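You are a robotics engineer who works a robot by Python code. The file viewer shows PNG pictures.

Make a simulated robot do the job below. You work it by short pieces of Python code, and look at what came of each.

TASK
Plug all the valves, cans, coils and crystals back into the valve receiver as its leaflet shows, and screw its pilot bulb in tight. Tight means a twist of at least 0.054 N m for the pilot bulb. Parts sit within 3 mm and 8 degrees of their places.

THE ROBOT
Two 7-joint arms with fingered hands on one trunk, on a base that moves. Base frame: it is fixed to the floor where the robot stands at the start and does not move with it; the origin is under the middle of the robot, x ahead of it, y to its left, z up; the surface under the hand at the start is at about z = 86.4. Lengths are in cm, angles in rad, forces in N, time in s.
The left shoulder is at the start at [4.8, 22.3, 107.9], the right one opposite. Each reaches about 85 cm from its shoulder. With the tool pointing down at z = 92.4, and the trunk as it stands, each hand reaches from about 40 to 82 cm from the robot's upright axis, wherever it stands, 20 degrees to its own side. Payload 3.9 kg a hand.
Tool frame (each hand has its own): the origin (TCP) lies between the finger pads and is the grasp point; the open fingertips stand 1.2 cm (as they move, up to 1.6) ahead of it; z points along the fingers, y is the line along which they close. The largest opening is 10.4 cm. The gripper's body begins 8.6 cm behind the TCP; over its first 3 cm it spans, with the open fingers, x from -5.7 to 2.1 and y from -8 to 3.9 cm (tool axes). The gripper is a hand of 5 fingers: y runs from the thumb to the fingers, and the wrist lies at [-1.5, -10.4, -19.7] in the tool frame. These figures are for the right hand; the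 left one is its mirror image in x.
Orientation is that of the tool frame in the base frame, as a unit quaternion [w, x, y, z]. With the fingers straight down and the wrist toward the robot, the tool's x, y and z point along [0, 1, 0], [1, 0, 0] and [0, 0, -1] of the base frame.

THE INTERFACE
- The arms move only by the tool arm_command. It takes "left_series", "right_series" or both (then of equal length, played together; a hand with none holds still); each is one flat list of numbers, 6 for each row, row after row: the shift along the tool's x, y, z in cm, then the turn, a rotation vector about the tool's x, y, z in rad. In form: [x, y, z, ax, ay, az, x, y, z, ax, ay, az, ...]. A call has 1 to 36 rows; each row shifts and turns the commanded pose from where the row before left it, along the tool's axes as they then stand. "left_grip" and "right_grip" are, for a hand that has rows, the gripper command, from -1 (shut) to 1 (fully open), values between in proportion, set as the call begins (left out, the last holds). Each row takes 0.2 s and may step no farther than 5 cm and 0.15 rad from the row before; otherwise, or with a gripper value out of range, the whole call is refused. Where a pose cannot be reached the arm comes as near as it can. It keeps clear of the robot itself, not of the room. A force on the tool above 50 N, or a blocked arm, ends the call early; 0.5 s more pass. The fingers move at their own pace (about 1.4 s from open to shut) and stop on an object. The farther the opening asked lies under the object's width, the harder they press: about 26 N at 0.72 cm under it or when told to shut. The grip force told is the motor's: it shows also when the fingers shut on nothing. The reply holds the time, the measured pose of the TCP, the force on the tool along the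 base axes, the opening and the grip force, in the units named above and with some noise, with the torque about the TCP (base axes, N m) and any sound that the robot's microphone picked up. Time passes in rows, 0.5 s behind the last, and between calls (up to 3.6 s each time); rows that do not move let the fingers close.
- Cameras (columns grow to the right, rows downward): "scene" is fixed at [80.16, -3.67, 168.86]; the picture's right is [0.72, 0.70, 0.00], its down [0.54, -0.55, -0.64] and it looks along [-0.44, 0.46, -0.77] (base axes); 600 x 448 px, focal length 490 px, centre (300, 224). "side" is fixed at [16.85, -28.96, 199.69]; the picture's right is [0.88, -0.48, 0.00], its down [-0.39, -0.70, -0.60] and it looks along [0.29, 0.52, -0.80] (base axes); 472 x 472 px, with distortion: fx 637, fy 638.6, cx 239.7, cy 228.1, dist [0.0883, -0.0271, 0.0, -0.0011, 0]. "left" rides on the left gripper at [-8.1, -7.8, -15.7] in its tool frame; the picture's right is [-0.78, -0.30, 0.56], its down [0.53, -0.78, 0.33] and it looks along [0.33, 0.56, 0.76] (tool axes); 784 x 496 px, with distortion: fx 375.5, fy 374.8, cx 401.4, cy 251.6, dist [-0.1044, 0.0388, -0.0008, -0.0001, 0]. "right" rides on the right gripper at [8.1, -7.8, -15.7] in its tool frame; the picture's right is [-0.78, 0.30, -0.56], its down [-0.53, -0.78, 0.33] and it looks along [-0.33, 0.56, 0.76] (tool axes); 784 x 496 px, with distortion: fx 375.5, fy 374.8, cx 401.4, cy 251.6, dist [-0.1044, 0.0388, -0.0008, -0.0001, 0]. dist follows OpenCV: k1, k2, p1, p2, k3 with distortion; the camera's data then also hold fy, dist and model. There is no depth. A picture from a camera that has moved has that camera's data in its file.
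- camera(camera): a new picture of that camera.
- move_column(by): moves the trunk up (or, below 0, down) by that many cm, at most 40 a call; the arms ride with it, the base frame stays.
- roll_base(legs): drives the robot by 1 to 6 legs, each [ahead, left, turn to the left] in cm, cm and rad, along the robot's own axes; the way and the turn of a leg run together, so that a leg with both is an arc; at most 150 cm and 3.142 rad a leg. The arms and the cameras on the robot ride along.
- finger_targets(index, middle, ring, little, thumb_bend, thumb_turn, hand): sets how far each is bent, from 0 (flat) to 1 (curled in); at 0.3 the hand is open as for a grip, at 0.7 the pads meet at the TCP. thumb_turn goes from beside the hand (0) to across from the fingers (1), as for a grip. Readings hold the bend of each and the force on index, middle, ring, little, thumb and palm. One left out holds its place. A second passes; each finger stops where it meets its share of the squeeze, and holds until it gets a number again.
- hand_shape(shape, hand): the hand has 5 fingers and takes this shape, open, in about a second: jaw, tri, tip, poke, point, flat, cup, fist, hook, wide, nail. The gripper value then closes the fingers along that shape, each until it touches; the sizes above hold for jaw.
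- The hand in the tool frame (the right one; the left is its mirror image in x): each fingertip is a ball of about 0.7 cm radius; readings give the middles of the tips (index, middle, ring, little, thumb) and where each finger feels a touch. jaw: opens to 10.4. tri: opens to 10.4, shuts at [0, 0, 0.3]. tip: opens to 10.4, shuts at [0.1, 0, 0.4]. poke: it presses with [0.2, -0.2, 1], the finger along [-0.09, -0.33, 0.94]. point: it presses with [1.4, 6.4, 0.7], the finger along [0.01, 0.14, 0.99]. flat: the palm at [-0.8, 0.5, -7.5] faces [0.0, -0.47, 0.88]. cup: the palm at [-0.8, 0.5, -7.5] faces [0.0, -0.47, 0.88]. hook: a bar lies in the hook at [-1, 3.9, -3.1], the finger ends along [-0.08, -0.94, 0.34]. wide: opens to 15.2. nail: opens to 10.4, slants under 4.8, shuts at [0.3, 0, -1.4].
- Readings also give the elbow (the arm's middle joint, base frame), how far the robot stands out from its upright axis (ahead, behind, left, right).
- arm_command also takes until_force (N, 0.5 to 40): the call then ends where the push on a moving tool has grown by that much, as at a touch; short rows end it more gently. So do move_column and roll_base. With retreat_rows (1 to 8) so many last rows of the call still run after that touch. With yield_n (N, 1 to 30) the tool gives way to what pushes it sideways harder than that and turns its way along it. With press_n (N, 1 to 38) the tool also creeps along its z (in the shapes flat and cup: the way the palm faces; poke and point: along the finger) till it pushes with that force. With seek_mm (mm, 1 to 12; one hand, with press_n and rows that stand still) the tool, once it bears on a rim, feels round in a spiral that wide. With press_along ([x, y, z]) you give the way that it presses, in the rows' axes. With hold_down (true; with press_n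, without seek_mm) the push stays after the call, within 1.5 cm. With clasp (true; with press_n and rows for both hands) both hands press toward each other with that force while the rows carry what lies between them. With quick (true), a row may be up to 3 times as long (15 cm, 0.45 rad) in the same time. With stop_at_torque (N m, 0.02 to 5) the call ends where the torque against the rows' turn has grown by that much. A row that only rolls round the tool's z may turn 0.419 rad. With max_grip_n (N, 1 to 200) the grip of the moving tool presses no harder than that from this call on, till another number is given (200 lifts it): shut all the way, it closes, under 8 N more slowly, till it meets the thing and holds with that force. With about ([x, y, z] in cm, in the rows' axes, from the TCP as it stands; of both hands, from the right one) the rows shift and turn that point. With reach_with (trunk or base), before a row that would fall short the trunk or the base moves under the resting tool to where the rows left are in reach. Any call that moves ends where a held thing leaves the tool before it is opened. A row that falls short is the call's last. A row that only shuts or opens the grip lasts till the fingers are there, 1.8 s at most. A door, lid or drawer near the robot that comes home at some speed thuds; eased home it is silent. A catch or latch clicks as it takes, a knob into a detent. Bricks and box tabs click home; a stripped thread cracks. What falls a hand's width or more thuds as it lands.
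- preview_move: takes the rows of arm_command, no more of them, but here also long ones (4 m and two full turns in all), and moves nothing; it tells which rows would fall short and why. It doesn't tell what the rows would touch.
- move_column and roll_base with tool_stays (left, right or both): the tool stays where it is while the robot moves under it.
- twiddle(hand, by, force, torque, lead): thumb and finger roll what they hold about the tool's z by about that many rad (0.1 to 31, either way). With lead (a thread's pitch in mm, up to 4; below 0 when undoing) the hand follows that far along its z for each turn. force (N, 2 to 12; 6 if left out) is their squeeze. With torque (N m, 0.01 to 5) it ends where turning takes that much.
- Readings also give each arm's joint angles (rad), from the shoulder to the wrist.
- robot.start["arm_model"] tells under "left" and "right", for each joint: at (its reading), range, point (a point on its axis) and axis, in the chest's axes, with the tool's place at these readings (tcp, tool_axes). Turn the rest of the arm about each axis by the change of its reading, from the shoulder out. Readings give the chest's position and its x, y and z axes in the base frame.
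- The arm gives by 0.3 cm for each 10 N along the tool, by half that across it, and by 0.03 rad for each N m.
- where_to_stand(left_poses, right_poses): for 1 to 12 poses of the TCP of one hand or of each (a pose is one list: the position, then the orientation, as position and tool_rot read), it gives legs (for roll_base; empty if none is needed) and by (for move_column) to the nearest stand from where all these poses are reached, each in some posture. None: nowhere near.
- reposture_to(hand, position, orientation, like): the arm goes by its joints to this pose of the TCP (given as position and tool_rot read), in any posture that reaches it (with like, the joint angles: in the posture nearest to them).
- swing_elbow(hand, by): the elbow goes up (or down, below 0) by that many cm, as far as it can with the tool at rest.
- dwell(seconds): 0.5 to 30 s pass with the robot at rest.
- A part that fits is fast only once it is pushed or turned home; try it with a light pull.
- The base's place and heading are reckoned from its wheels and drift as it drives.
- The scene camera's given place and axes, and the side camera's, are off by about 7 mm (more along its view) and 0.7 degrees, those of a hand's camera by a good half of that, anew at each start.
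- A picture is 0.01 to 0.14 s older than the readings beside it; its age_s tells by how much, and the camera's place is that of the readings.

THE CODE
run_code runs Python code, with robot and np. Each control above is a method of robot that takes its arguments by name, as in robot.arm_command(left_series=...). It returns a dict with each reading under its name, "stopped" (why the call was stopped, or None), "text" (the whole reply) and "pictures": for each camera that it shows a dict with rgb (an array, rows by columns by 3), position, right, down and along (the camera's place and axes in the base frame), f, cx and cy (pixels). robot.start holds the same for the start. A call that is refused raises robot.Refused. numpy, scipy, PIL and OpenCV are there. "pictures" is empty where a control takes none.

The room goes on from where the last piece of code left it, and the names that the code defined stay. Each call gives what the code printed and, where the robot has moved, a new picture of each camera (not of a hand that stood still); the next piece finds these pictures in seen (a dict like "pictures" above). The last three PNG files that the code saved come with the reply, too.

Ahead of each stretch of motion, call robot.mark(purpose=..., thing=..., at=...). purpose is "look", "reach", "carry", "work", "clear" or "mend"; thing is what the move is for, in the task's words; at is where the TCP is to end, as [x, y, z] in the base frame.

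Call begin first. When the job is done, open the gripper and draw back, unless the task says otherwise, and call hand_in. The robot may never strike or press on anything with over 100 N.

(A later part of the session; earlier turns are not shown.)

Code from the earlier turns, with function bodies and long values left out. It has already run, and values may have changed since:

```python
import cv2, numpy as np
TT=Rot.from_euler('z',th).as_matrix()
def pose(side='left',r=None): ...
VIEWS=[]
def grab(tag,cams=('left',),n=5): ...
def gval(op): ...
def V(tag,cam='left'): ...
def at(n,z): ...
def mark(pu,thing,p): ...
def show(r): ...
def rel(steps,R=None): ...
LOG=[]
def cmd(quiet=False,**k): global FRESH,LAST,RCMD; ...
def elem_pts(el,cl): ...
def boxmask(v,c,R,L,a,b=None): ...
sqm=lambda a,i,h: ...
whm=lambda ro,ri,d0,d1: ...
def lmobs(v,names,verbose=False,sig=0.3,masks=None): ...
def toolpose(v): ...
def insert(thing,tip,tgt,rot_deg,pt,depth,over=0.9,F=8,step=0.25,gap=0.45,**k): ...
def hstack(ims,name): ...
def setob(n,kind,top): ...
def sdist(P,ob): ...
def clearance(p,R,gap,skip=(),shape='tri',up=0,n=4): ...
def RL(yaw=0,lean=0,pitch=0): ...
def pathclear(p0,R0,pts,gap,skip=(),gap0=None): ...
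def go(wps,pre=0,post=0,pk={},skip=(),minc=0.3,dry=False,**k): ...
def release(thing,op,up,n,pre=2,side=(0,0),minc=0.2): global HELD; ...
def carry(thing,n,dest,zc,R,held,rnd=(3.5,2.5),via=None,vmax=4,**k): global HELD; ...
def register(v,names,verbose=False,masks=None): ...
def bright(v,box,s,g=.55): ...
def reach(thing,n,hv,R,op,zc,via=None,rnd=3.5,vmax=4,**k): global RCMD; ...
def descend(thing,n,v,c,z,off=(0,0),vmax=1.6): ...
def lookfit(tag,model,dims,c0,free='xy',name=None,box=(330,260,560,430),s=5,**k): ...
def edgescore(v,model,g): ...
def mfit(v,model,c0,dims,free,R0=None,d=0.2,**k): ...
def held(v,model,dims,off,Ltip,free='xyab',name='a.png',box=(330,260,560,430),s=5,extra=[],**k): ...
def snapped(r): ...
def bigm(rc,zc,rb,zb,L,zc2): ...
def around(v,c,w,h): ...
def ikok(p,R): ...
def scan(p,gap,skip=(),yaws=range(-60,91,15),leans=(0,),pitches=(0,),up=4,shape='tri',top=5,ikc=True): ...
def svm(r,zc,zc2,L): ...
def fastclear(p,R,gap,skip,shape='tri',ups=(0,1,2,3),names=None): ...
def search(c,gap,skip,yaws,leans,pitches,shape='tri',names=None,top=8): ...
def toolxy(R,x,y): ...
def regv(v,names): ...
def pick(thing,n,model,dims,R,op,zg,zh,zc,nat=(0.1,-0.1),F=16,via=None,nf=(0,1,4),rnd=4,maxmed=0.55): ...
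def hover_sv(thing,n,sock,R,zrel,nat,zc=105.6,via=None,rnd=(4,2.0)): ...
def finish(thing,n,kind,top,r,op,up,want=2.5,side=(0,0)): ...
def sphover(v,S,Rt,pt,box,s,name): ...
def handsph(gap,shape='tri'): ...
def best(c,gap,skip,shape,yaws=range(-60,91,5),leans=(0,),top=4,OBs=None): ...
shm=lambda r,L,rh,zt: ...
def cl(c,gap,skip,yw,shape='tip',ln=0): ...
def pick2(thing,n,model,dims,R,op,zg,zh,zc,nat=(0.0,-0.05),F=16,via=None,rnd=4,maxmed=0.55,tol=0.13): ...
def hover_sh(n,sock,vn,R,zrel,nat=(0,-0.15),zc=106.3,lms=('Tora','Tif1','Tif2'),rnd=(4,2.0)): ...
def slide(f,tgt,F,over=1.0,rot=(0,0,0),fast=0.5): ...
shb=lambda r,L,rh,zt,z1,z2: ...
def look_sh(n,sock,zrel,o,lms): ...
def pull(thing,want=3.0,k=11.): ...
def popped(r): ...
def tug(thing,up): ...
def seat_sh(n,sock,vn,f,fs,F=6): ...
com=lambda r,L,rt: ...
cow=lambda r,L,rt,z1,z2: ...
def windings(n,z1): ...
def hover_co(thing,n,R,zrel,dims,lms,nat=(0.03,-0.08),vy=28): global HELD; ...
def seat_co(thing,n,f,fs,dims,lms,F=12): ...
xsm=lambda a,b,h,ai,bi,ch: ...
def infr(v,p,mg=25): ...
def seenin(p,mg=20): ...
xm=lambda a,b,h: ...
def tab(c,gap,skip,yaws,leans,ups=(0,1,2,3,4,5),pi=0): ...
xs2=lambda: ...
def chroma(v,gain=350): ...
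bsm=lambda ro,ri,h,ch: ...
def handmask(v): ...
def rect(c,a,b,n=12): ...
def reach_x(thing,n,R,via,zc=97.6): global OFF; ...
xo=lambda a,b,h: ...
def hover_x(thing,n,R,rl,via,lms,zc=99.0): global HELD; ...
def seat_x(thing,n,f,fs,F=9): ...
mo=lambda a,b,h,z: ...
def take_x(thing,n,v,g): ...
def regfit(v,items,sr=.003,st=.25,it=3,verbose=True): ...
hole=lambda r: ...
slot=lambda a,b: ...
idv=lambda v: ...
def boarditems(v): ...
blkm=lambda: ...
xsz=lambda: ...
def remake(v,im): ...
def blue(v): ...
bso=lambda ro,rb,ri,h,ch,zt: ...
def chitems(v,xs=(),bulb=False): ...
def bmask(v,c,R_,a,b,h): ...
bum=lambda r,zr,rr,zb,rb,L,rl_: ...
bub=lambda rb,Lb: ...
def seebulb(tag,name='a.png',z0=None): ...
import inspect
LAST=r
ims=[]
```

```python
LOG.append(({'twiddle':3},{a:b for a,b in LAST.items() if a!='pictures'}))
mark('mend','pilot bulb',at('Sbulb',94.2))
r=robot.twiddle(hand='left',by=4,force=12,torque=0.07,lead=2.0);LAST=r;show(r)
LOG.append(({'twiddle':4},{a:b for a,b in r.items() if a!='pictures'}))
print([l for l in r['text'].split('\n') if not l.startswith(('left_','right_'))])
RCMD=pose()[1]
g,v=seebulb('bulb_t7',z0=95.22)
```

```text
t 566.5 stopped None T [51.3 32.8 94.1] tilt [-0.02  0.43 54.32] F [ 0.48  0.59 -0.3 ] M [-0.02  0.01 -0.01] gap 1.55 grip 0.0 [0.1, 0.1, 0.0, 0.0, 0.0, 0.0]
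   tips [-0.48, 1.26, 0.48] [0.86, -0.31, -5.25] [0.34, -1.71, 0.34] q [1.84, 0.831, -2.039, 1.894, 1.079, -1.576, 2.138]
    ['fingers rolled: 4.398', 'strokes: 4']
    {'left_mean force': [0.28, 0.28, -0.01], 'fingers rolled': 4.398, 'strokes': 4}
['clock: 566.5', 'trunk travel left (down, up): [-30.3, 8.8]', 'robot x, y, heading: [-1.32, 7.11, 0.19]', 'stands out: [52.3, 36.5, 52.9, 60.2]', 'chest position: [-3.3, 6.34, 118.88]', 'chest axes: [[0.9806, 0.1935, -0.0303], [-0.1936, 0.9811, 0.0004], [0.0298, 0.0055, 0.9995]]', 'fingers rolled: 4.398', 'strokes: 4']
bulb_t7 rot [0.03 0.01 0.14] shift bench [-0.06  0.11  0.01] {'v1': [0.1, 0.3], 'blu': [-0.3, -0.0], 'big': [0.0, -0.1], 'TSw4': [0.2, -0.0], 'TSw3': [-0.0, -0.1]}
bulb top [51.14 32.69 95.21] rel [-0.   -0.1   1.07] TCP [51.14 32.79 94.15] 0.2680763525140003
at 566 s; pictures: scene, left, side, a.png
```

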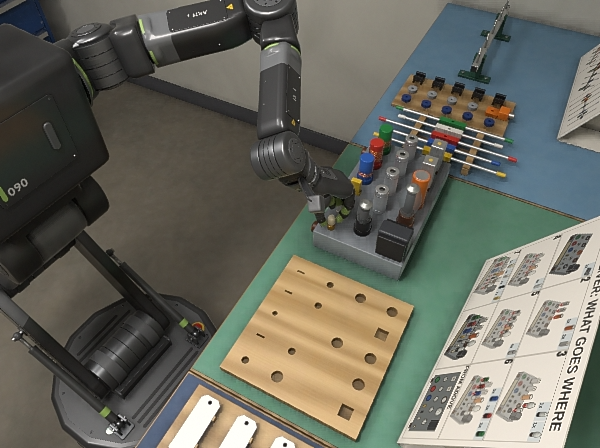

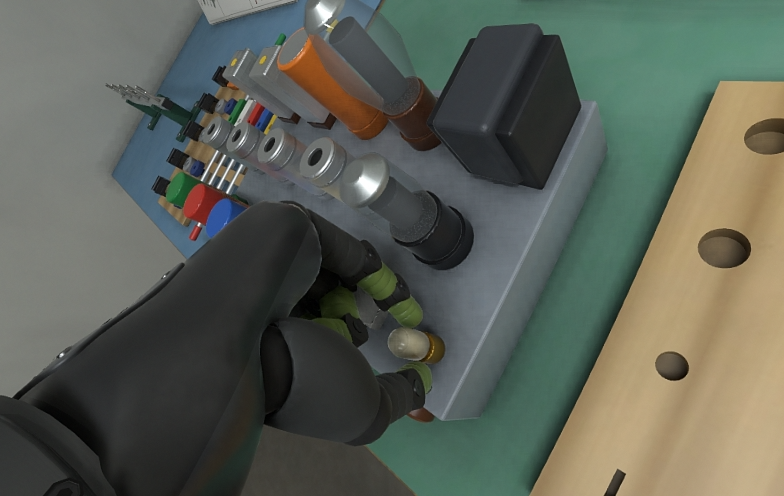

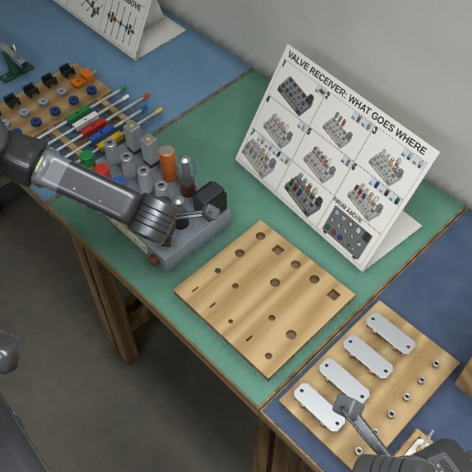

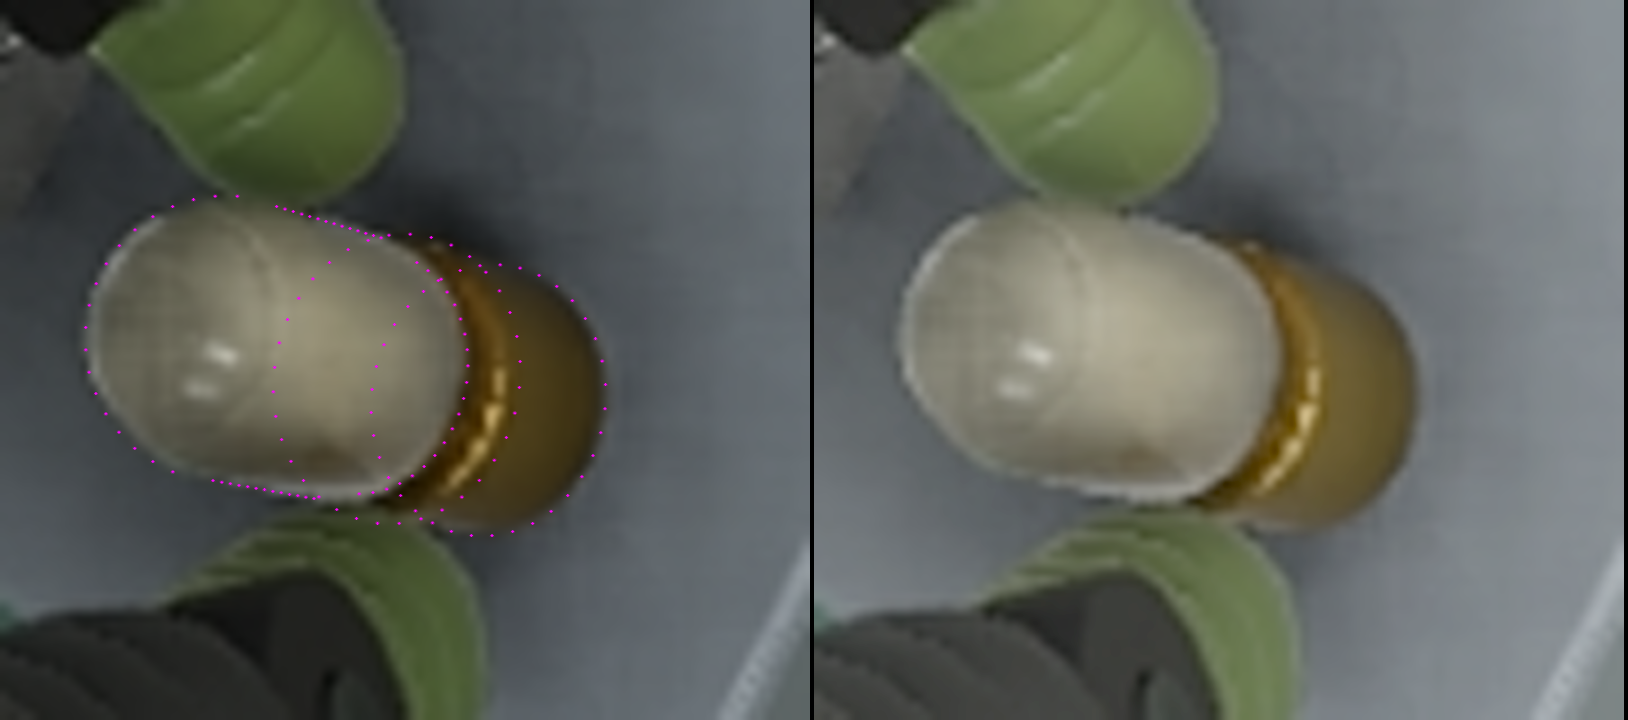

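```python
rs=[robot.camera(camera='left') for i in range(25)]
print([k for k in rs[0].keys()])
if 'left_moment' in rs[0]:
    M=np.array([x['left_moment'] for x in rs]);print(M.mean(0),M.std(0),[x['clock'] for x in rs[:3]],rs[-1]['clock']);print(M[:,2])
for k,r_ in LOG:
    if r_['left_grasp_force']>3 and 150<r_['clock']<260:
        print(r_['clock'],{a:b for a,b in k.items() if a!='left_series'},np.round(np.array(r_['left_position'])@TT,1),r_['left_shape'],'F',r_['left_wrist_force'][2],r_.get('left_mean force'),'gap',r_['left_finger_gap'],'G',r_['left_grasp_force'],r_['left_finger forces'],r_['left_fingertips'][0],r_['left_fingertips'][4])
```

```text
['stopped', 'text', 'taken', 'pictures']
156.4 {'left_grip': -1, 'max_grip_n': 16} [49.8  2.  91.3] tri F 0.0 [0.13, 0.12, 0.21] gap 1.31 G 7.4 [0.9, 0.3, 0.0, 0.1, 0.8, 0.0] [-0.84, 0.59, 0.43] [0.01, -1.86, 0.29]
162.5 {} [58.3 53.2 97.9] tri F 0.3 None gap 0.97 G 10.9 [2.1, 7.5, 0.1, 0.1, 8.8, 0.0] [-0.85, 0.4, 0.36] [0.07, -1.62, 0.21]
165.4 {'until_force': 12} [58.5 53.  96. ] tri F 2.6 None gap 1.06 G 16.1 [5.2, 12.2, 0.0, 0.0, 12.9, 0.1] [-0.76, 0.54, 0.27] [0.02, -1.49, 0.22]
166.9 {} [58.4 53.1 96. ] tri F -2.8 [0.32, -0.35, -2.34] gap 1.07 G 16.8 [3.7, 11.1, 0.0, 0.0, 12.7, 0.1] [-0.76, 0.54, 0.27] [0.02, -1.49, 0.22]
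180.7 {'left_grip': -1, 'max_grip_n': 16} [55.8  6.8 91.1] tip F 0.7 [0.36, -0.13, 0.11] gap 1.63 G 7.3 [9.7, 0.1, 0.0, 0.1, 10.4, 0.1] [-0.22, 1.4, 0.38] [-0.04, -1.57, 0.32]
186.6 {} [58.2 59.  97.7] tip F -1.1 None gap 1.73 G 7.4 [5.6, 0.1, 0.0, 0.0, 6.0, 0.0] [-0.04, 1.41, 0.33] [0.0, -1.62, 0.24]
189.7 {'until_force': 12} [58.  58.6 95.7] tip F 3.5 None gap 1.56 G 16.0 [13.2, 0.0, 0.0, 0.0, 14.1, 0.1] [-0.32, 1.32, 0.38] [0.0, -1.45, 0.16]
191.1 {} [57.9 58.8 95.7] tip F -2.6 [-0.5, -0.34, -2.42] gap 1.49 G 16.2 [13.0, 0.0, 0.1, 0.1, 12.7, 0.1] [-0.07, 1.29, 0.38] [-0.17, -1.52, 0.14]
200.6 {'left_grip': -1, 'max_grip_n': 16} [60.6 17.7 92.6] tip F 0.1 [-0.02, 0.0, 0.17] gap 1.96 G 7.3 [12.0, 0.0, 0.0, 0.0, 12.1, 0.1] [-0.12, 1.6, 0.44] [0.06, -2.0, 0.33]
205.7 {} [ 58.1  59.  102.7] tip F -0.1 None gap 2.21 G 7.0 [7.0, 0.0, 0.0, 0.0, 6.8, 0.0] [-0.04, 1.6, 0.35] [0.14, -2.12, 0.26]
210.1 {'until_force': 4} [58.1 59.2 96.3] tip F 2.1 None gap 2.03 G 12.8 [11.1, 0.1, 0.0, 0.0, 11.9, 0.1] [-0.04, 1.6, 0.35] [-0.02, -1.96, 0.24]
211.6 {} [58.2 59.2 96.4] tip F -0.9 [-1.45, -0.49, -1.64] gap 1.99 G 15.9 [9.2, 0.0, 0.0, 0.1, 9.9, 0.1] [-0.04, 1.6, 0.35] [0.01, -2.1, 0.37]
221.7 {'left_grip': -1, 'max_grip_n': 16} [55.9 11.6 92.6] tip F -0.9 [-0.09, 0.26, 0.07] gap 2.22 G 16.1 [14.0, 0.1, 0.0, 0.2, 14.1, 0.0] [-0.13, 1.59, 0.38] [0.14, -2.01, 0.17]
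226.9 {} [ 57.8  53.4 102.5] tip F 0.4 None gap 2.22 G 16.2 [13.7, 0.1, 0.0, 0.0, 13.6, 0.0] [-0.13, 1.59, 0.38] [-0.1, -1.98, 0.35]
231.2 {'until_force': 6} [57.9 53.7 96.4] tip F 1.2 None gap 2.17 G 16.0 [14.1, 0.0, 0.0, 0.1, 14.8, 0.0] [-0.13, 1.59, 0.38] [-0.1, -1.98, 0.35]
232.3 {} [58.  53.7 96.4] tip F -1.2 [-1.13, -1.32, -1.11] gap 2.16 G 16.0 [13.1, 0.0, 0.0, 0.1, 14.8, 0.0] [-0.13, 1.59, 0.38] [-0.1, -1.98, 0.35]
234.0 {} [57.9 53.6 96.8] tip F -0.5 [-0.27, -0.25, -1.63] gap 2.14 G 16.0 [13.9, 0.0, 0.0, 0.1, 13.8, 0.1] [-0.13, 1.59, 0.38] [-0.1, -1.98, 0.35]
244.4 {'left_grip': -1, 'max_grip_n': 16} [61.8  7.1 92.6] tip F 0.4 [-0.02, 0.12, 0.07] gap 2.32 G 7.5 [6.0, 0.1, 0.2, 0.0, 5.8, 0.0] [0.04, 1.62, 0.36] [-0.05, -2.02, 0.4]
249.5 {} [ 57.9  47.6 103. ] tip F -0.5 None gap 2.12 G 7.2 [6.2, 0.0, 0.0, 0.0, 6.0, 0.0] [0.04, 1.62, 0.36] [0.01, -2.05, 0.24]
254.0 {'until_force': 6} [58.2 47.2 96.4] tip F 0.3 None gap 2.11 G 13.3 [12.4, 0.0, 0.0, 0.0, 10.5, 0.0] [0.04, 1.71, 0.35] [0.03, -1.79, 0.2]
255.4 {} [58.2 47.5 96.4] tip F -0.2 [1.91, 1.14, -0.83] gap 2.11 G 7.2 [7.2, 0.0, 0.0, 0.0, 5.5, 0.0] [0.04, 1.71, 0.35] [-0.17, -1.9, 0.14]
at 566 s; pictures: none, as the robot has not moved
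```

```python
for y in range(0,101,10):
    print(y,[ [ (c[0],c[1],c[2]) for c in clearance(at('Sbulb',94.2),RL(y),g_,skip=('Sbulb',))[:3]] for g_ in (1.3,2.2)])
Ms=np.array([r_['left_moment'] for k,r_ in LOG if r_['left_grasp_force']<0.3 and r_['left_finger_gap']>1.5]);print(Ms.mean(0),Ms.std(0),len(Ms))
```

```text
0 [[(0.01, 'blk', 'middle'), (1.58, 'chassis', 'index'), (1.65, 'xw', 'ring')], [(-0.17, 'blk', 'middle'), (1.58, 'chassis', 'index'), (1.65, 'xw', 'ring')]]
10 [[(-0.37, 'blk', 'middle'), (1.5, 'xw', 'ring'), (1.58, 'chassis', 'index')], [(-0.64, 'blk', 'middle'), (1.5, 'xw', 'ring'), (1.58, 'chassis', 'index')]]
20 [[(-0.36, 'blk', 'middle'), (1.37, 'xw', 'ring'), (1.58, 'chassis', 'index')], [(-0.65, 'blk', 'middle'), (1.37, 'xw', 'ring'), (1.58, 'chassis', 'index')]]
30 [[(0.04, 'blk', 'middle'), (1.08, 'xw', 'middle'), (1.58, 'chassis', 'index')], [(-0.18, 'blk', 'middle'), (1.03, 'xw', 'middle'), (1.58, 'chassis', 'index')]]
40 [[(0.63, 'blk', 'index'), (0.67, 'xw', 'middle'), (1.58, 'chassis', 'index')], [(0.41, 'blk', 'index'), (0.51, 'xw', 'middle'), (1.58, 'chassis', 'index')]]
50 [[(0.36, 'xw', 'middle'), (0.57, 'blk', 'index'), (1.58, 'chassis', 'index')], [(0.13, 'xw', 'middle'), (0.38, 'blk', 'index'), (1.58, 'chassis', 'index')]]
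60 [[(0.19, 'xw', 'middle'), (0.73, 'blk', 'index'), (1.58, 'chassis', 'index')], [(-0.07, 'xw', 'middle'), (0.6, 'blk', 'index'), (1.58, 'chassis', 'index')]]
70 [[(0.1, 'xw', 'middle'), (1.06, 'blk', 'index'), (1.58, 'chassis', 'index')], [(-0.18, 'xw', 'middle'), (1.01, 'blk', 'index'), (1.58, 'chassis', 'index')]]
80 [[(0.09, 'xw', 'middle'), (1.53, 'blk', 'index'), (1.58, 'chassis', 'index')], [(-0.18, 'xw', 'middle'), (1.52, 'blk', 'index'), (1.58, 'chassis', 'index')]]
90 [[(0.17, 'xw', 'middle'), (1.58, 'chassis', 'index'), (2.07, 'blk', 'index')], [(-0.09, 'xw', 'middle'), (1.58, 'chassis', 'index'), (2.1, 'blk', 'index')]]
100 [[(0.46, 'xw', 'index'), (1.58, 'chassis', 'index'), (2.57, 'blk', 'index')], [(0.14, 'xw', 'index'), (1.58, 'chassis', 'index'), (2.66, 'blk', 'index')]]
[0. 0. 0.] [0.02 0.02 0.02] 67
at 566 s; pictures: none, as the robot has not moved
```

```python
for y in range(10,61,10):
    print(y,[ (c[0],c[1],c[2]) for c in clearance(at('Sbulb',94.2),RL(y),1.3,skip=('Sbulb',),shape='tip')[:3]])
def tq(n=8):
    global LAST
    rs=[robot.dwell(seconds=0.5) for i in range(n)];LAST=rs[-1]
    M=np.array([x['left_moment'] for x in rs])@TT;F=np.array([x['left_mean force'] for x in rs])@TT
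    r=rs[-1];t=r['left_fingertips']
    snd=[l for x in rs for l in x['text'].split('\n') if not l.startswith(('left_','right','left joints allow','clock','trunk','robot x','stands','chest'))]
    print('t',r['clock'],'Mz %.3f +- %.3f'%(M[:,2].mean(),0.02/np.sqrt(n)),np.round(M[:,2],2),'F',F.mean(0),'gap',np.mean([x['left_finger_gap'] for x in rs]).round(2),'G',r['left_grasp_force'],r['left_finger forces'],'tips',t[0],t[4],snd)
    return M[:,2].mean(),F.mean(0),np.mean([x['left_finger_gap'] for x in rs])
mark('work','pilot bulb',at('Sbulb',94.2))
RCMD=pose()[1]
r=cmd(left_series=rel([(0,-0.04,0.02),(0,-0.04,0.02)])+[0.]*6*4,left_grip=-1,max_grip_n=7.5)
m,F,gp=tq(4)
```

```text
10 [(0.54, 'blk', 'middle'), (1.5, 'xw', 'ring'), (1.58, 'chassis', 'thumb')]
20 [(0.6, 'blk', 'middle'), (1.37, 'xw', 'ring'), (1.58, 'chassis', 'thumb')]
30 [(0.85, 'blk', 'index'), (1.33, 'xw', 'ring'), (1.58, 'chassis', 'thumb')]
40 [(0.76, 'blk', 'index'), (1.32, 'xw', 'ring'), (1.58, 'chassis', 'thumb')]
50 [(0.87, 'blk', 'index'), (1.32, 'xw', 'ring'), (1.58, 'chassis', 'thumb')]
60 [(1.12, 'xw', 'index'), (1.15, 'blk', 'index'), (1.58, 'chassis', 'thumb')]
t 568.1 stopped None T [51.37 32.79 94.12] tilt [-0.02  0.43 54.2 ] F [-0.19 -0.67 -0.1 ] M [0.02 0.01 0.05] gap 1.0 grip 7.5 [6.5, 0.0, 0.1, 0.1, 7.7, 0.0]
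   tips [-0.1, 1.24, 0.43] [0.93, -0.3, -5.53] [-0.01, -1.2, 0.34] q [1.84, 0.831, -2.039, 1.894, 1.079, -1.578, 2.138]
    {'left_mean force': [-1.07, -0.93, 0.1], 'left_touch': [[-0.02, 0.78, 0.4], None, None, None, [0.01, -0.69, 0.26]]}
t 570.2 Mz 0.003 +- 0.010 [ 0.02  0.01 -0.03  0.01] F [-0.92 -1.    0.04] gap 1.0 G 7.3 [6.5, 0.1, 0.0, 0.1, 7.7, 0.0] tips [-0.1, 1.24, 0.43] [-0.01, -1.2, 0.34] []
at 570 s; pictures: scene, left, side
```

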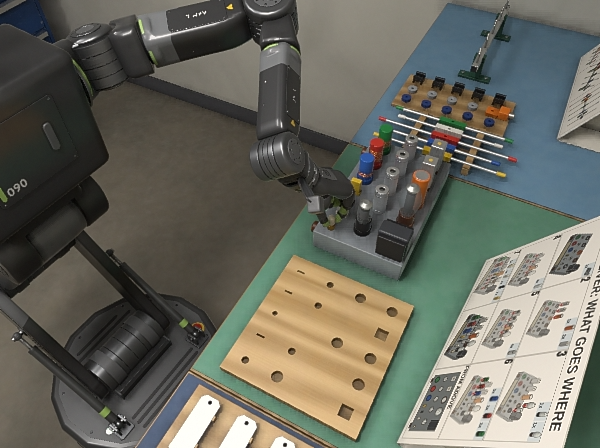

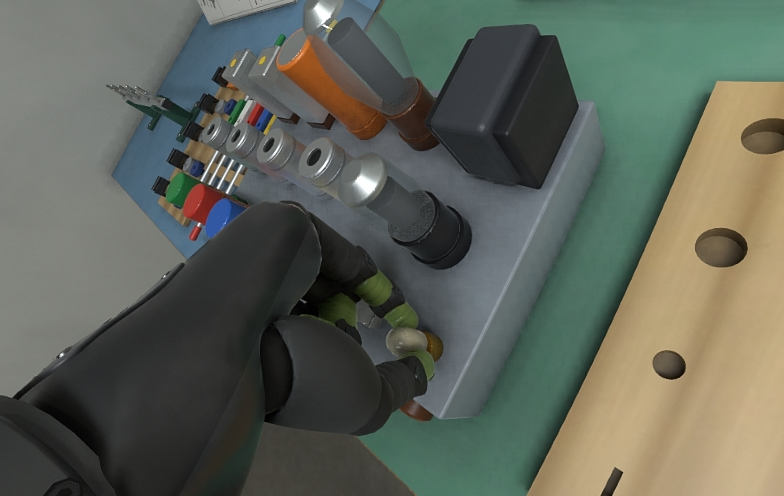

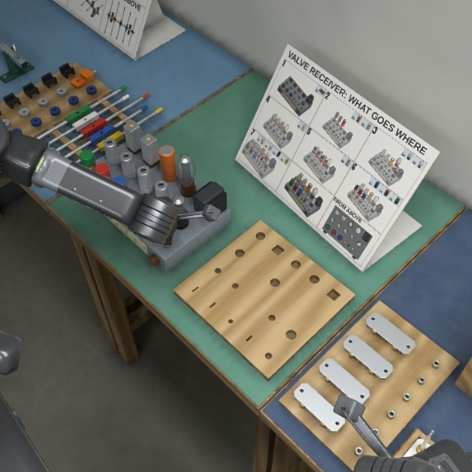

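```python
r=cmd(left_series=[0.]*12+[0,0,0,0,0,0.04]*3+[0.]*6,left_grip=-1,max_grip_n=11)
m,F,gp=tq(6);print(LAST.get('left_touch'))
if gp>0.8 and np.hypot(*F[:2])<3 and m<0.05:
    r=cmd(left_series=[0,0,0,0,0,0.04]*3+[0.]*6)
    m,F,gp=tq(8);print(LAST.get('left_touch'))
```

```text
t 571.8 stopped None T [51.4  32.79 94.15] tilt [ 0.24  0.47 47.41] F [-1.59 -0.48 -1.  ] M [-0.03 -0.01  0.01] gap 0.97 grip 5.2 [3.9, 0.1, 0.0, 0.1, 5.4, 0.0]
   tips [-0.1, 1.24, 0.43] [0.91, -0.12, -5.83] [-0.12, -1.28, 0.29] q [1.864, 0.859, -2.072, 1.927, 1.04, -1.508, 2.049]
    {'left_touch': [[0.08, 0.77, 0.4], None, None, None, [0.0, -0.71, 0.27]]}
t 574.9 Mz 0.013 +- 0.008 [ 0.02  0.03  0.03  0.03 -0.01 -0.02] F [-0.73 -1.16 -0.07] gap 0.98 G 5.1 [3.5, 0.0, 0.0, 0.1, 5.2, 0.1] tips [-0.1, 1.24, 0.43] [-0.04, -1.29, 0.29] []
[[0.08, 0.72, 0.43], None, None, None, [0.08, -0.73, 0.23]]
t 575.8 stopped None T [51.41 32.69 94.05] tilt [ 0.23  0.47 40.44] F [ 0.16 -1.61  0.2 ] M [0.05 0.02 0.02] gap 1.12 grip 4.8 [3.3, 0.1, 0.1, 0.0, 5.1, 0.0]
   tips [-0.1, 1.24, 0.43] [0.91, -0.12, -5.83] [-0.04, -1.29, 0.29] q [1.869, 0.899, -2.075, 1.96, 0.997, -1.442, 1.948]
    {'left_touch': [[0.14, 0.75, 0.33], None, None, None, [0.08, -0.74, 0.26]]}
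t 579.8 Mz 0.026 +- 0.007 [ 0.03 -0.01  0.02  0.03  0.02  0.04  0.01  0.07] F [-0.31 -1.91  0.14] gap 1.02 G 9.2 [5.1, 0.1, 0.1, 0.0, 7.2, 0.0] tips [-0.1, 1.24, 0.43] [0.05, -1.26, 0.29] []
[[0.16, 0.68, 0.37], None, None, None, [0.07, -0.7, 0.28]]
at 580 s; pictures: scene, left, side
```

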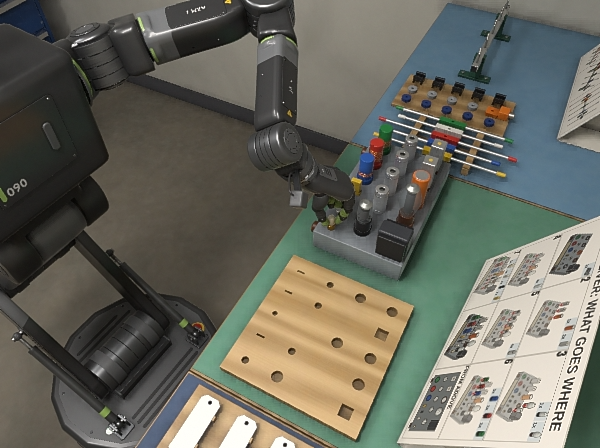

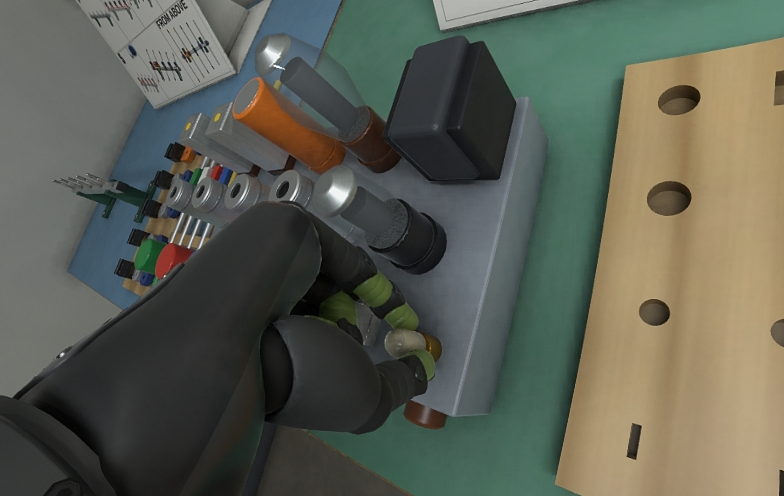

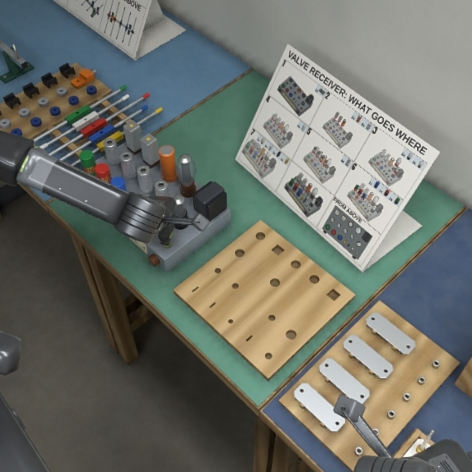

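```python
r=cmd(left_series=[0.05,-0.02,0,0,0,0.02]*2+[0.]*6*3,left_grip=-1,max_grip_n=14)
m,F,gp=tq(3);print(LAST.get('left_touch'))
if gp>0.8 and np.hypot(*F[:2])<3.5:
    r=cmd(left_series=[0,0,0,0,0,0.03]*3+[0.]*6)
    m,F,gp=tq(8);print(LAST.get('left_touch'))
```

```text
t 581.0 stopped None T [51.4  32.67 94.06] tilt [ 0.16  0.56 38.15] F [ 1.2  -4.51  0.6 ] M [-0.02 -0.01  0.06] gap 0.98 grip 13.4 [11.5, 0.1, 0.0, 0.1, 14.2, 0.0]
   tips [-0.08, 1.17, 0.29] [0.84, -0.23, -5.93] [-0.02, -1.21, 0.32] q [1.873, 0.915, -2.077, 1.97, 0.984, -1.419, 1.911]
    {'left_mean force': [2.57, -4.0, 0.07], 'left_touch': [[0.06, 0.69, 0.39], None, None, None, [0.14, -0.71, 0.3]]}
t 582.6 Mz 0.033 +- 0.012 [0.04 0.04 0.02] F [ 1.82 -4.96 -0.13] gap 0.98 G 13.5 [11.7, 0.1, 0.0, 0.0, 14.3, 0.0] tips [-0.08, 1.17, 0.29] [-0.02, -1.21, 0.32] []
[[0.08, 0.67, 0.41], None, None, None, [0.08, -0.74, 0.29]]
at 583 s; pictures: scene, side
```

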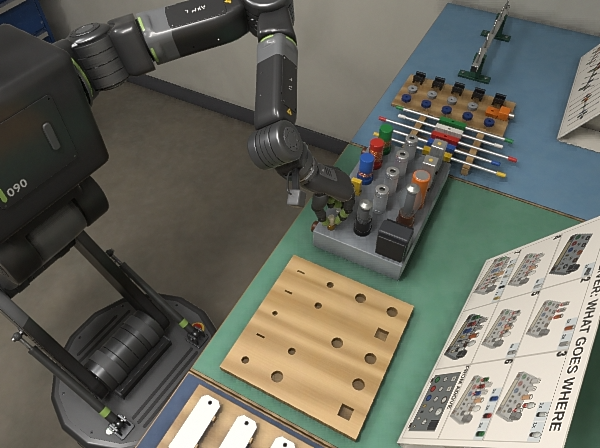

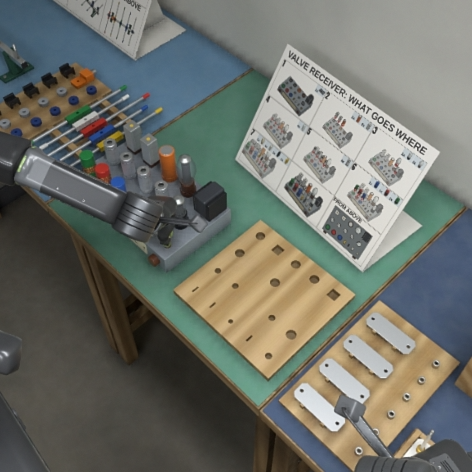

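```python
r=cmd(left_series=[-0.04,-0.005,0,0,0,0.03]*2+[0.]*6)
m,F,gp=tq(10);print(LAST.get('left_touch'))
```

```text
t 583.2 stopped None T [51.4  32.67 94.06] tilt [-0.07  0.09 34.89] F [ 1.12 -4.07 -1.3 ] M [-0.03  0.01  0.06] gap 0.98 grip 14.2 [11.1, 0.0, 0.0, 0.1, 14.2, 0.0]
   tips [-0.15, 1.11, 0.41] [0.84, -0.23, -5.93] [-0.12, -1.23, 0.27] q [1.873, 0.935, -2.079, 1.986, 0.958, -1.386, 1.869]
    {'left_touch': [[0.08, 0.68, 0.37], None, None, None, [0.21, -0.71, 0.25]]}
t 588.3 Mz 0.012 +- 0.006 [ 0.07  0.1   0.06  0.04  0.   -0.03 -0.03 -0.02 -0.07  0.  ] F [ 2.25 -6.07 -0.04] gap 0.92 G 13.8 [12.9, 0.1, 0.1, 0.0, 9.9, 0.1] tips [-0.14, 1.02, 0.29] [-0.39, -0.97, 0.27] []
[[-0.05, 0.54, 0.26], None, None, None, [-0.15, -0.64, 0.2]]
at 588 s; pictures: scene, left, side
```

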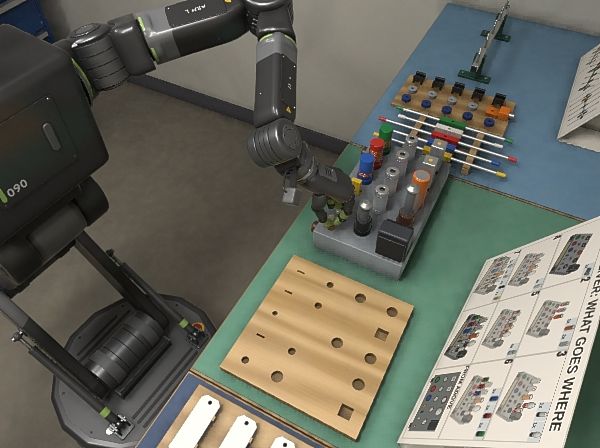

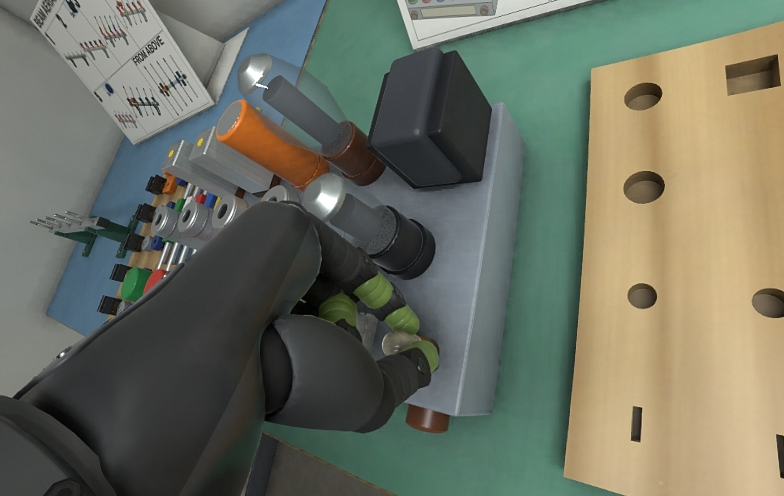

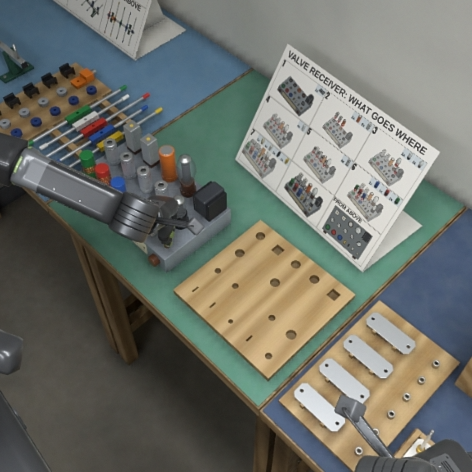

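```python
mark('mend','pilot bulb',at('Sbulb',94.2))
r=cmd(left_series=[0.]*6,left_grip=gval(2.3))
g,v=seebulb('bulb_t8',z0=95.22)
pt,Rt=toolpose(v)[1],pose()[1]
print('bulb in tool',Rt.T@(g['c']-pt))
```

```text
t 590.3 stopped None T [51.32 32.37 94.2 ] tilt [-0.23  0.12 34.64] F [-0.07  0.12 -0.4 ] M [-0.04 -0.01 -0.02] gap 2.66 grip 0.0 [0.1, 0.0, 0.0, 0.0, 0.1, 0.0]
   tips [-0.01, 1.79, 0.29] [0.8, -0.37, -5.04] [-0.09, -1.98, 0.31] q [1.873, 0.935, -2.077, 1.986, 0.956, -1.382, 1.868]
    {'left_mean force': [1.3, -0.9, -0.13]}
bulb_t8 rot [-0.02 -0.01  0.05] shift bench [-0.03  0.03 -0.06] {'v1': [0.1, 0.1], 'blu': [-0.0, 0.0], 'big': [-0.2, -0.1], 'TSw3': [0.1, -0.1]}
bulb top [51.13 32.69 95.23] rel [-0.13  0.15  1.04] TCP [51.25 32.54 94.19] 0.12966866978168515
bulb in tool [ 0.19 -0.02 -1.04]
at 590 s; pictures: scene, left, side, a.png
```

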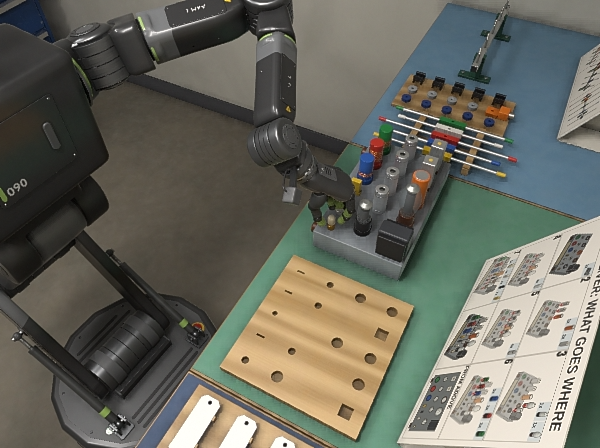

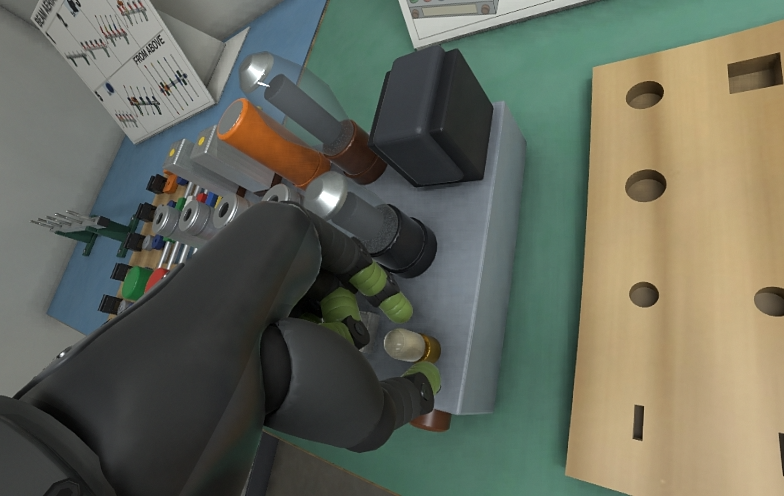

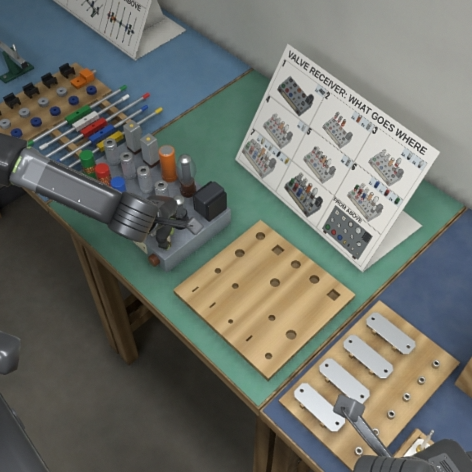

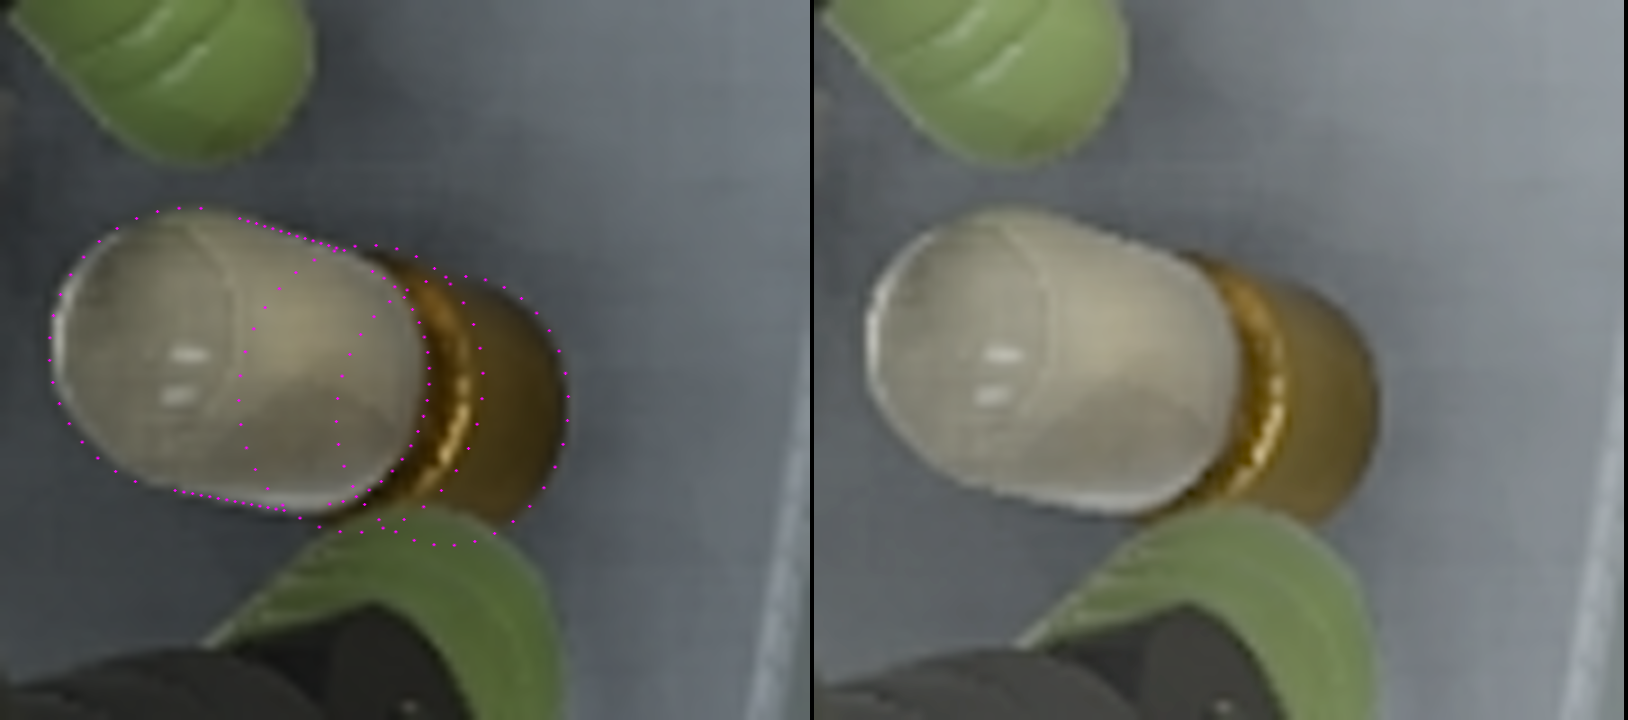

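```python
mark('mend','pilot bulb',at('Sbulb',94.2))
r=cmd(left_series=[0.16,-0.01,0,0,0,0]*2+[0.]*6)
g,v=seebulb('bulb_t9',z0=95.22)
b=pose()[1].T@(g['c']-toolpose(v)[1]);print('bulb in tool',b)
if -0.22<b[0]<-0.02 and abs(b[1])<0.15:
    r=cmd(left_series=[0.]*6*7,left_grip=-1,max_grip_n=7.5)
```

```text
t 591.1 stopped None T [51.01 33.01 94.13] tilt [-0.23  0.12 34.64] F [-0.52  0.36  0.  ] M [-0.02  0.02 -0.03] gap 2.66 grip 0.1 [0.0, 0.1, 0.1, 0.0, 0.1, 0.0]
   tips [-0.01, 1.79, 0.29] [0.9, -0.38, -4.66] [-0.09, -1.98, 0.31] q [1.874, 0.953, -2.079, 2.0, 0.949, -1.384, 1.864]
bulb_t9 rot [0.01 0.   0.07] shift bench [-0.11  0.1  -0.02] {'v1': [0.1, 0.2], 'blu': [-0.0, -0.0], 'big': [-0.1, -0.1], 'TSw3': [0.1, -0.1]}
bulb top [51.12 32.69 95.2 ] rel [ 0.22 -0.22  0.99] TCP [50.9  32.91 94.21] 0.13449586078268866
bulb in tool [-0.31  0.06 -0.99]
at 591 s; pictures: scene, left, side, a.png
```

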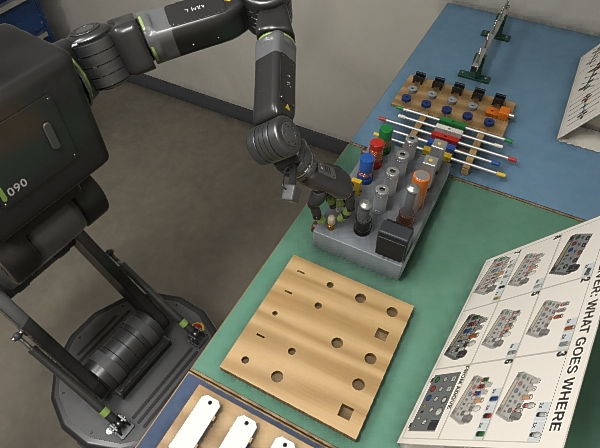

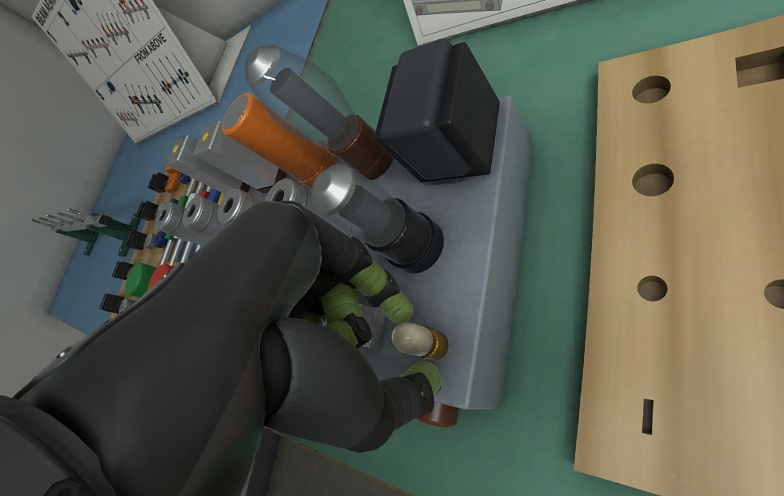

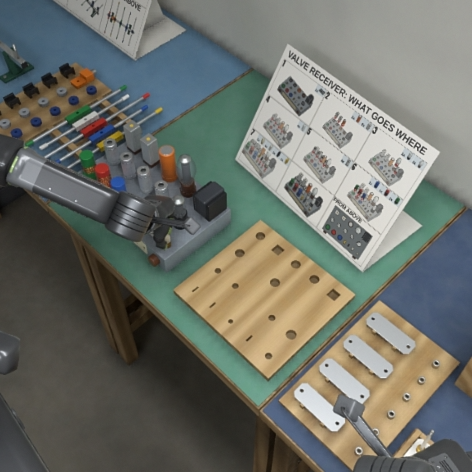

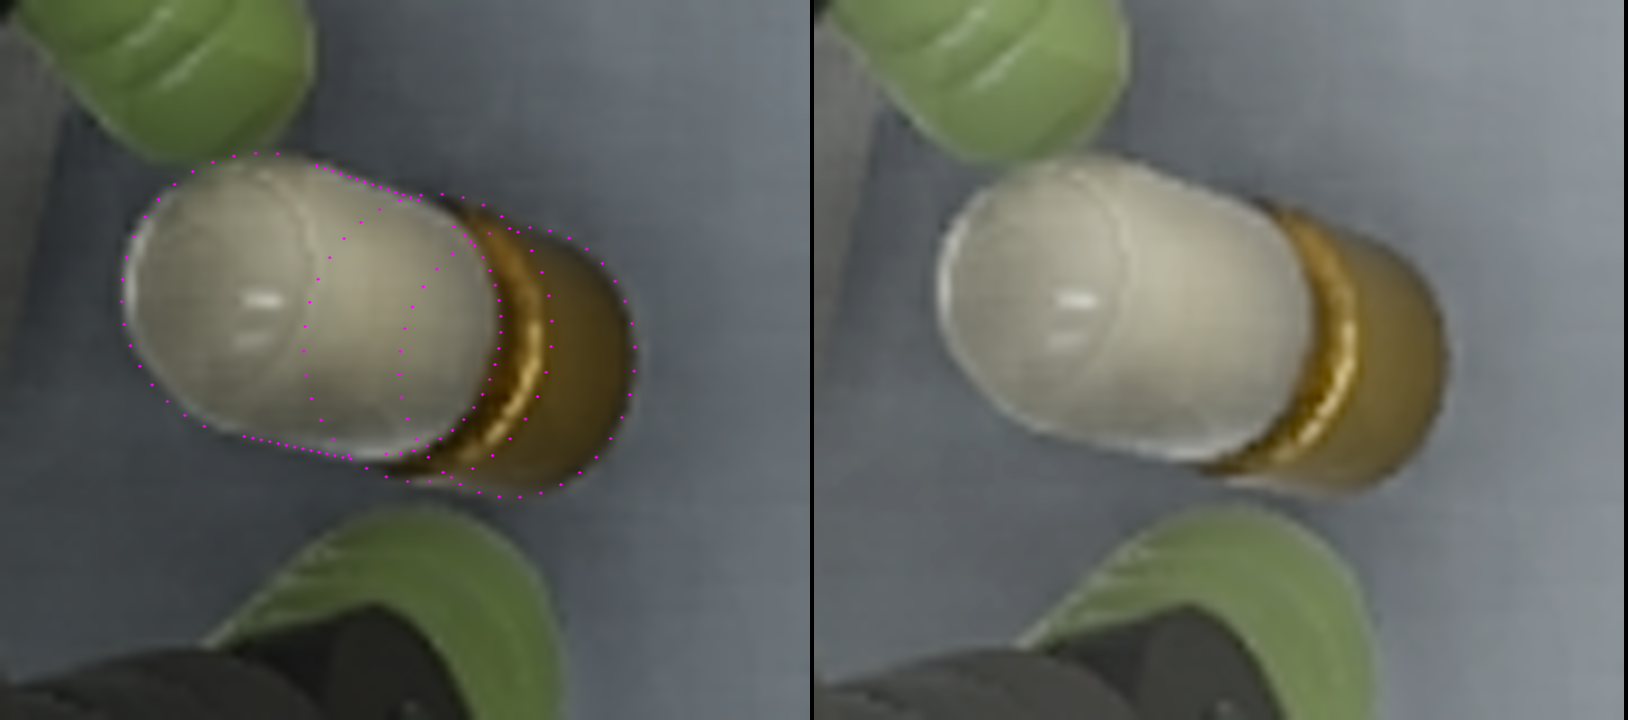

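```python
r=cmd(left_series=[-0.085,0.02,0,0,0,0]*2+[0.]*6)
g,v=seebulb('bulb_t10',z0=95.22)
b=pose()[1].T@(g['c']-toolpose(v)[1]);print('bulb in tool',b)
if -0.24<b[0]<-0.02 and abs(b[1])<0.15:
    r=cmd(left_series=[0.]*6*7,left_grip=-1,max_grip_n=7.5)
```

```text
t 591.8 stopped None T [51.27 32.67 94.12] tilt [-0.23  0.12 34.75] F [-0.26  0.91  1.1 ] M [-0.02 -0.   -0.03] gap 2.66 grip 0.1 [0.0, 0.1, 0.0, 0.1, 0.0, 0.0]
   tips [-0.01, 1.79, 0.29] [0.9, -0.38, -4.66] [-0.09, -1.98, 0.31] q [1.871, 0.944, -2.077, 1.993, 0.951, -1.384, 1.866]
bulb_t10 rot [ 0.02  0.1  -0.02] shift bench [-0.06 -0.03 -0.01] {'v1': [0.1, 0.3], 'blu': [-0.1, -0.1], 'big': [-0.1, -0.1], 'TSw3': [0.1, -0.0]}
bulb top [51.13 32.69 95.2 ] rel [ 0.04 -0.07  1.04] TCP [51.09 32.76 94.16] 0.24709809401143654
bulb in tool [-0.08 -0.01 -1.04]
t 594.6 stopped None T [51.28 32.67 94.1 ] tilt [-0.23  0.12 34.64] F [ 0.18  0.26 -0.6 ] M [ 0.    0.01 -0.03] gap 1.47 grip 7.6 [5.4, 0.1, 0.0, 0.0, 5.2, 0.0]
   tips [-0.1, 1.18, 0.41] [0.84, -0.19, -5.88] [-0.03, -1.38, 0.29] q [1.871, 0.944, -2.077, 1.993, 0.951, -1.382, 1.866]
    {'left_mean force': [0.26, -0.02, -0.04], 'left_touch': [[0.03, 0.73, 0.36], None, None, None, [0.1, -0.82, 0.29]]}
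at 595 s; pictures: scene, left, side, a.png
```

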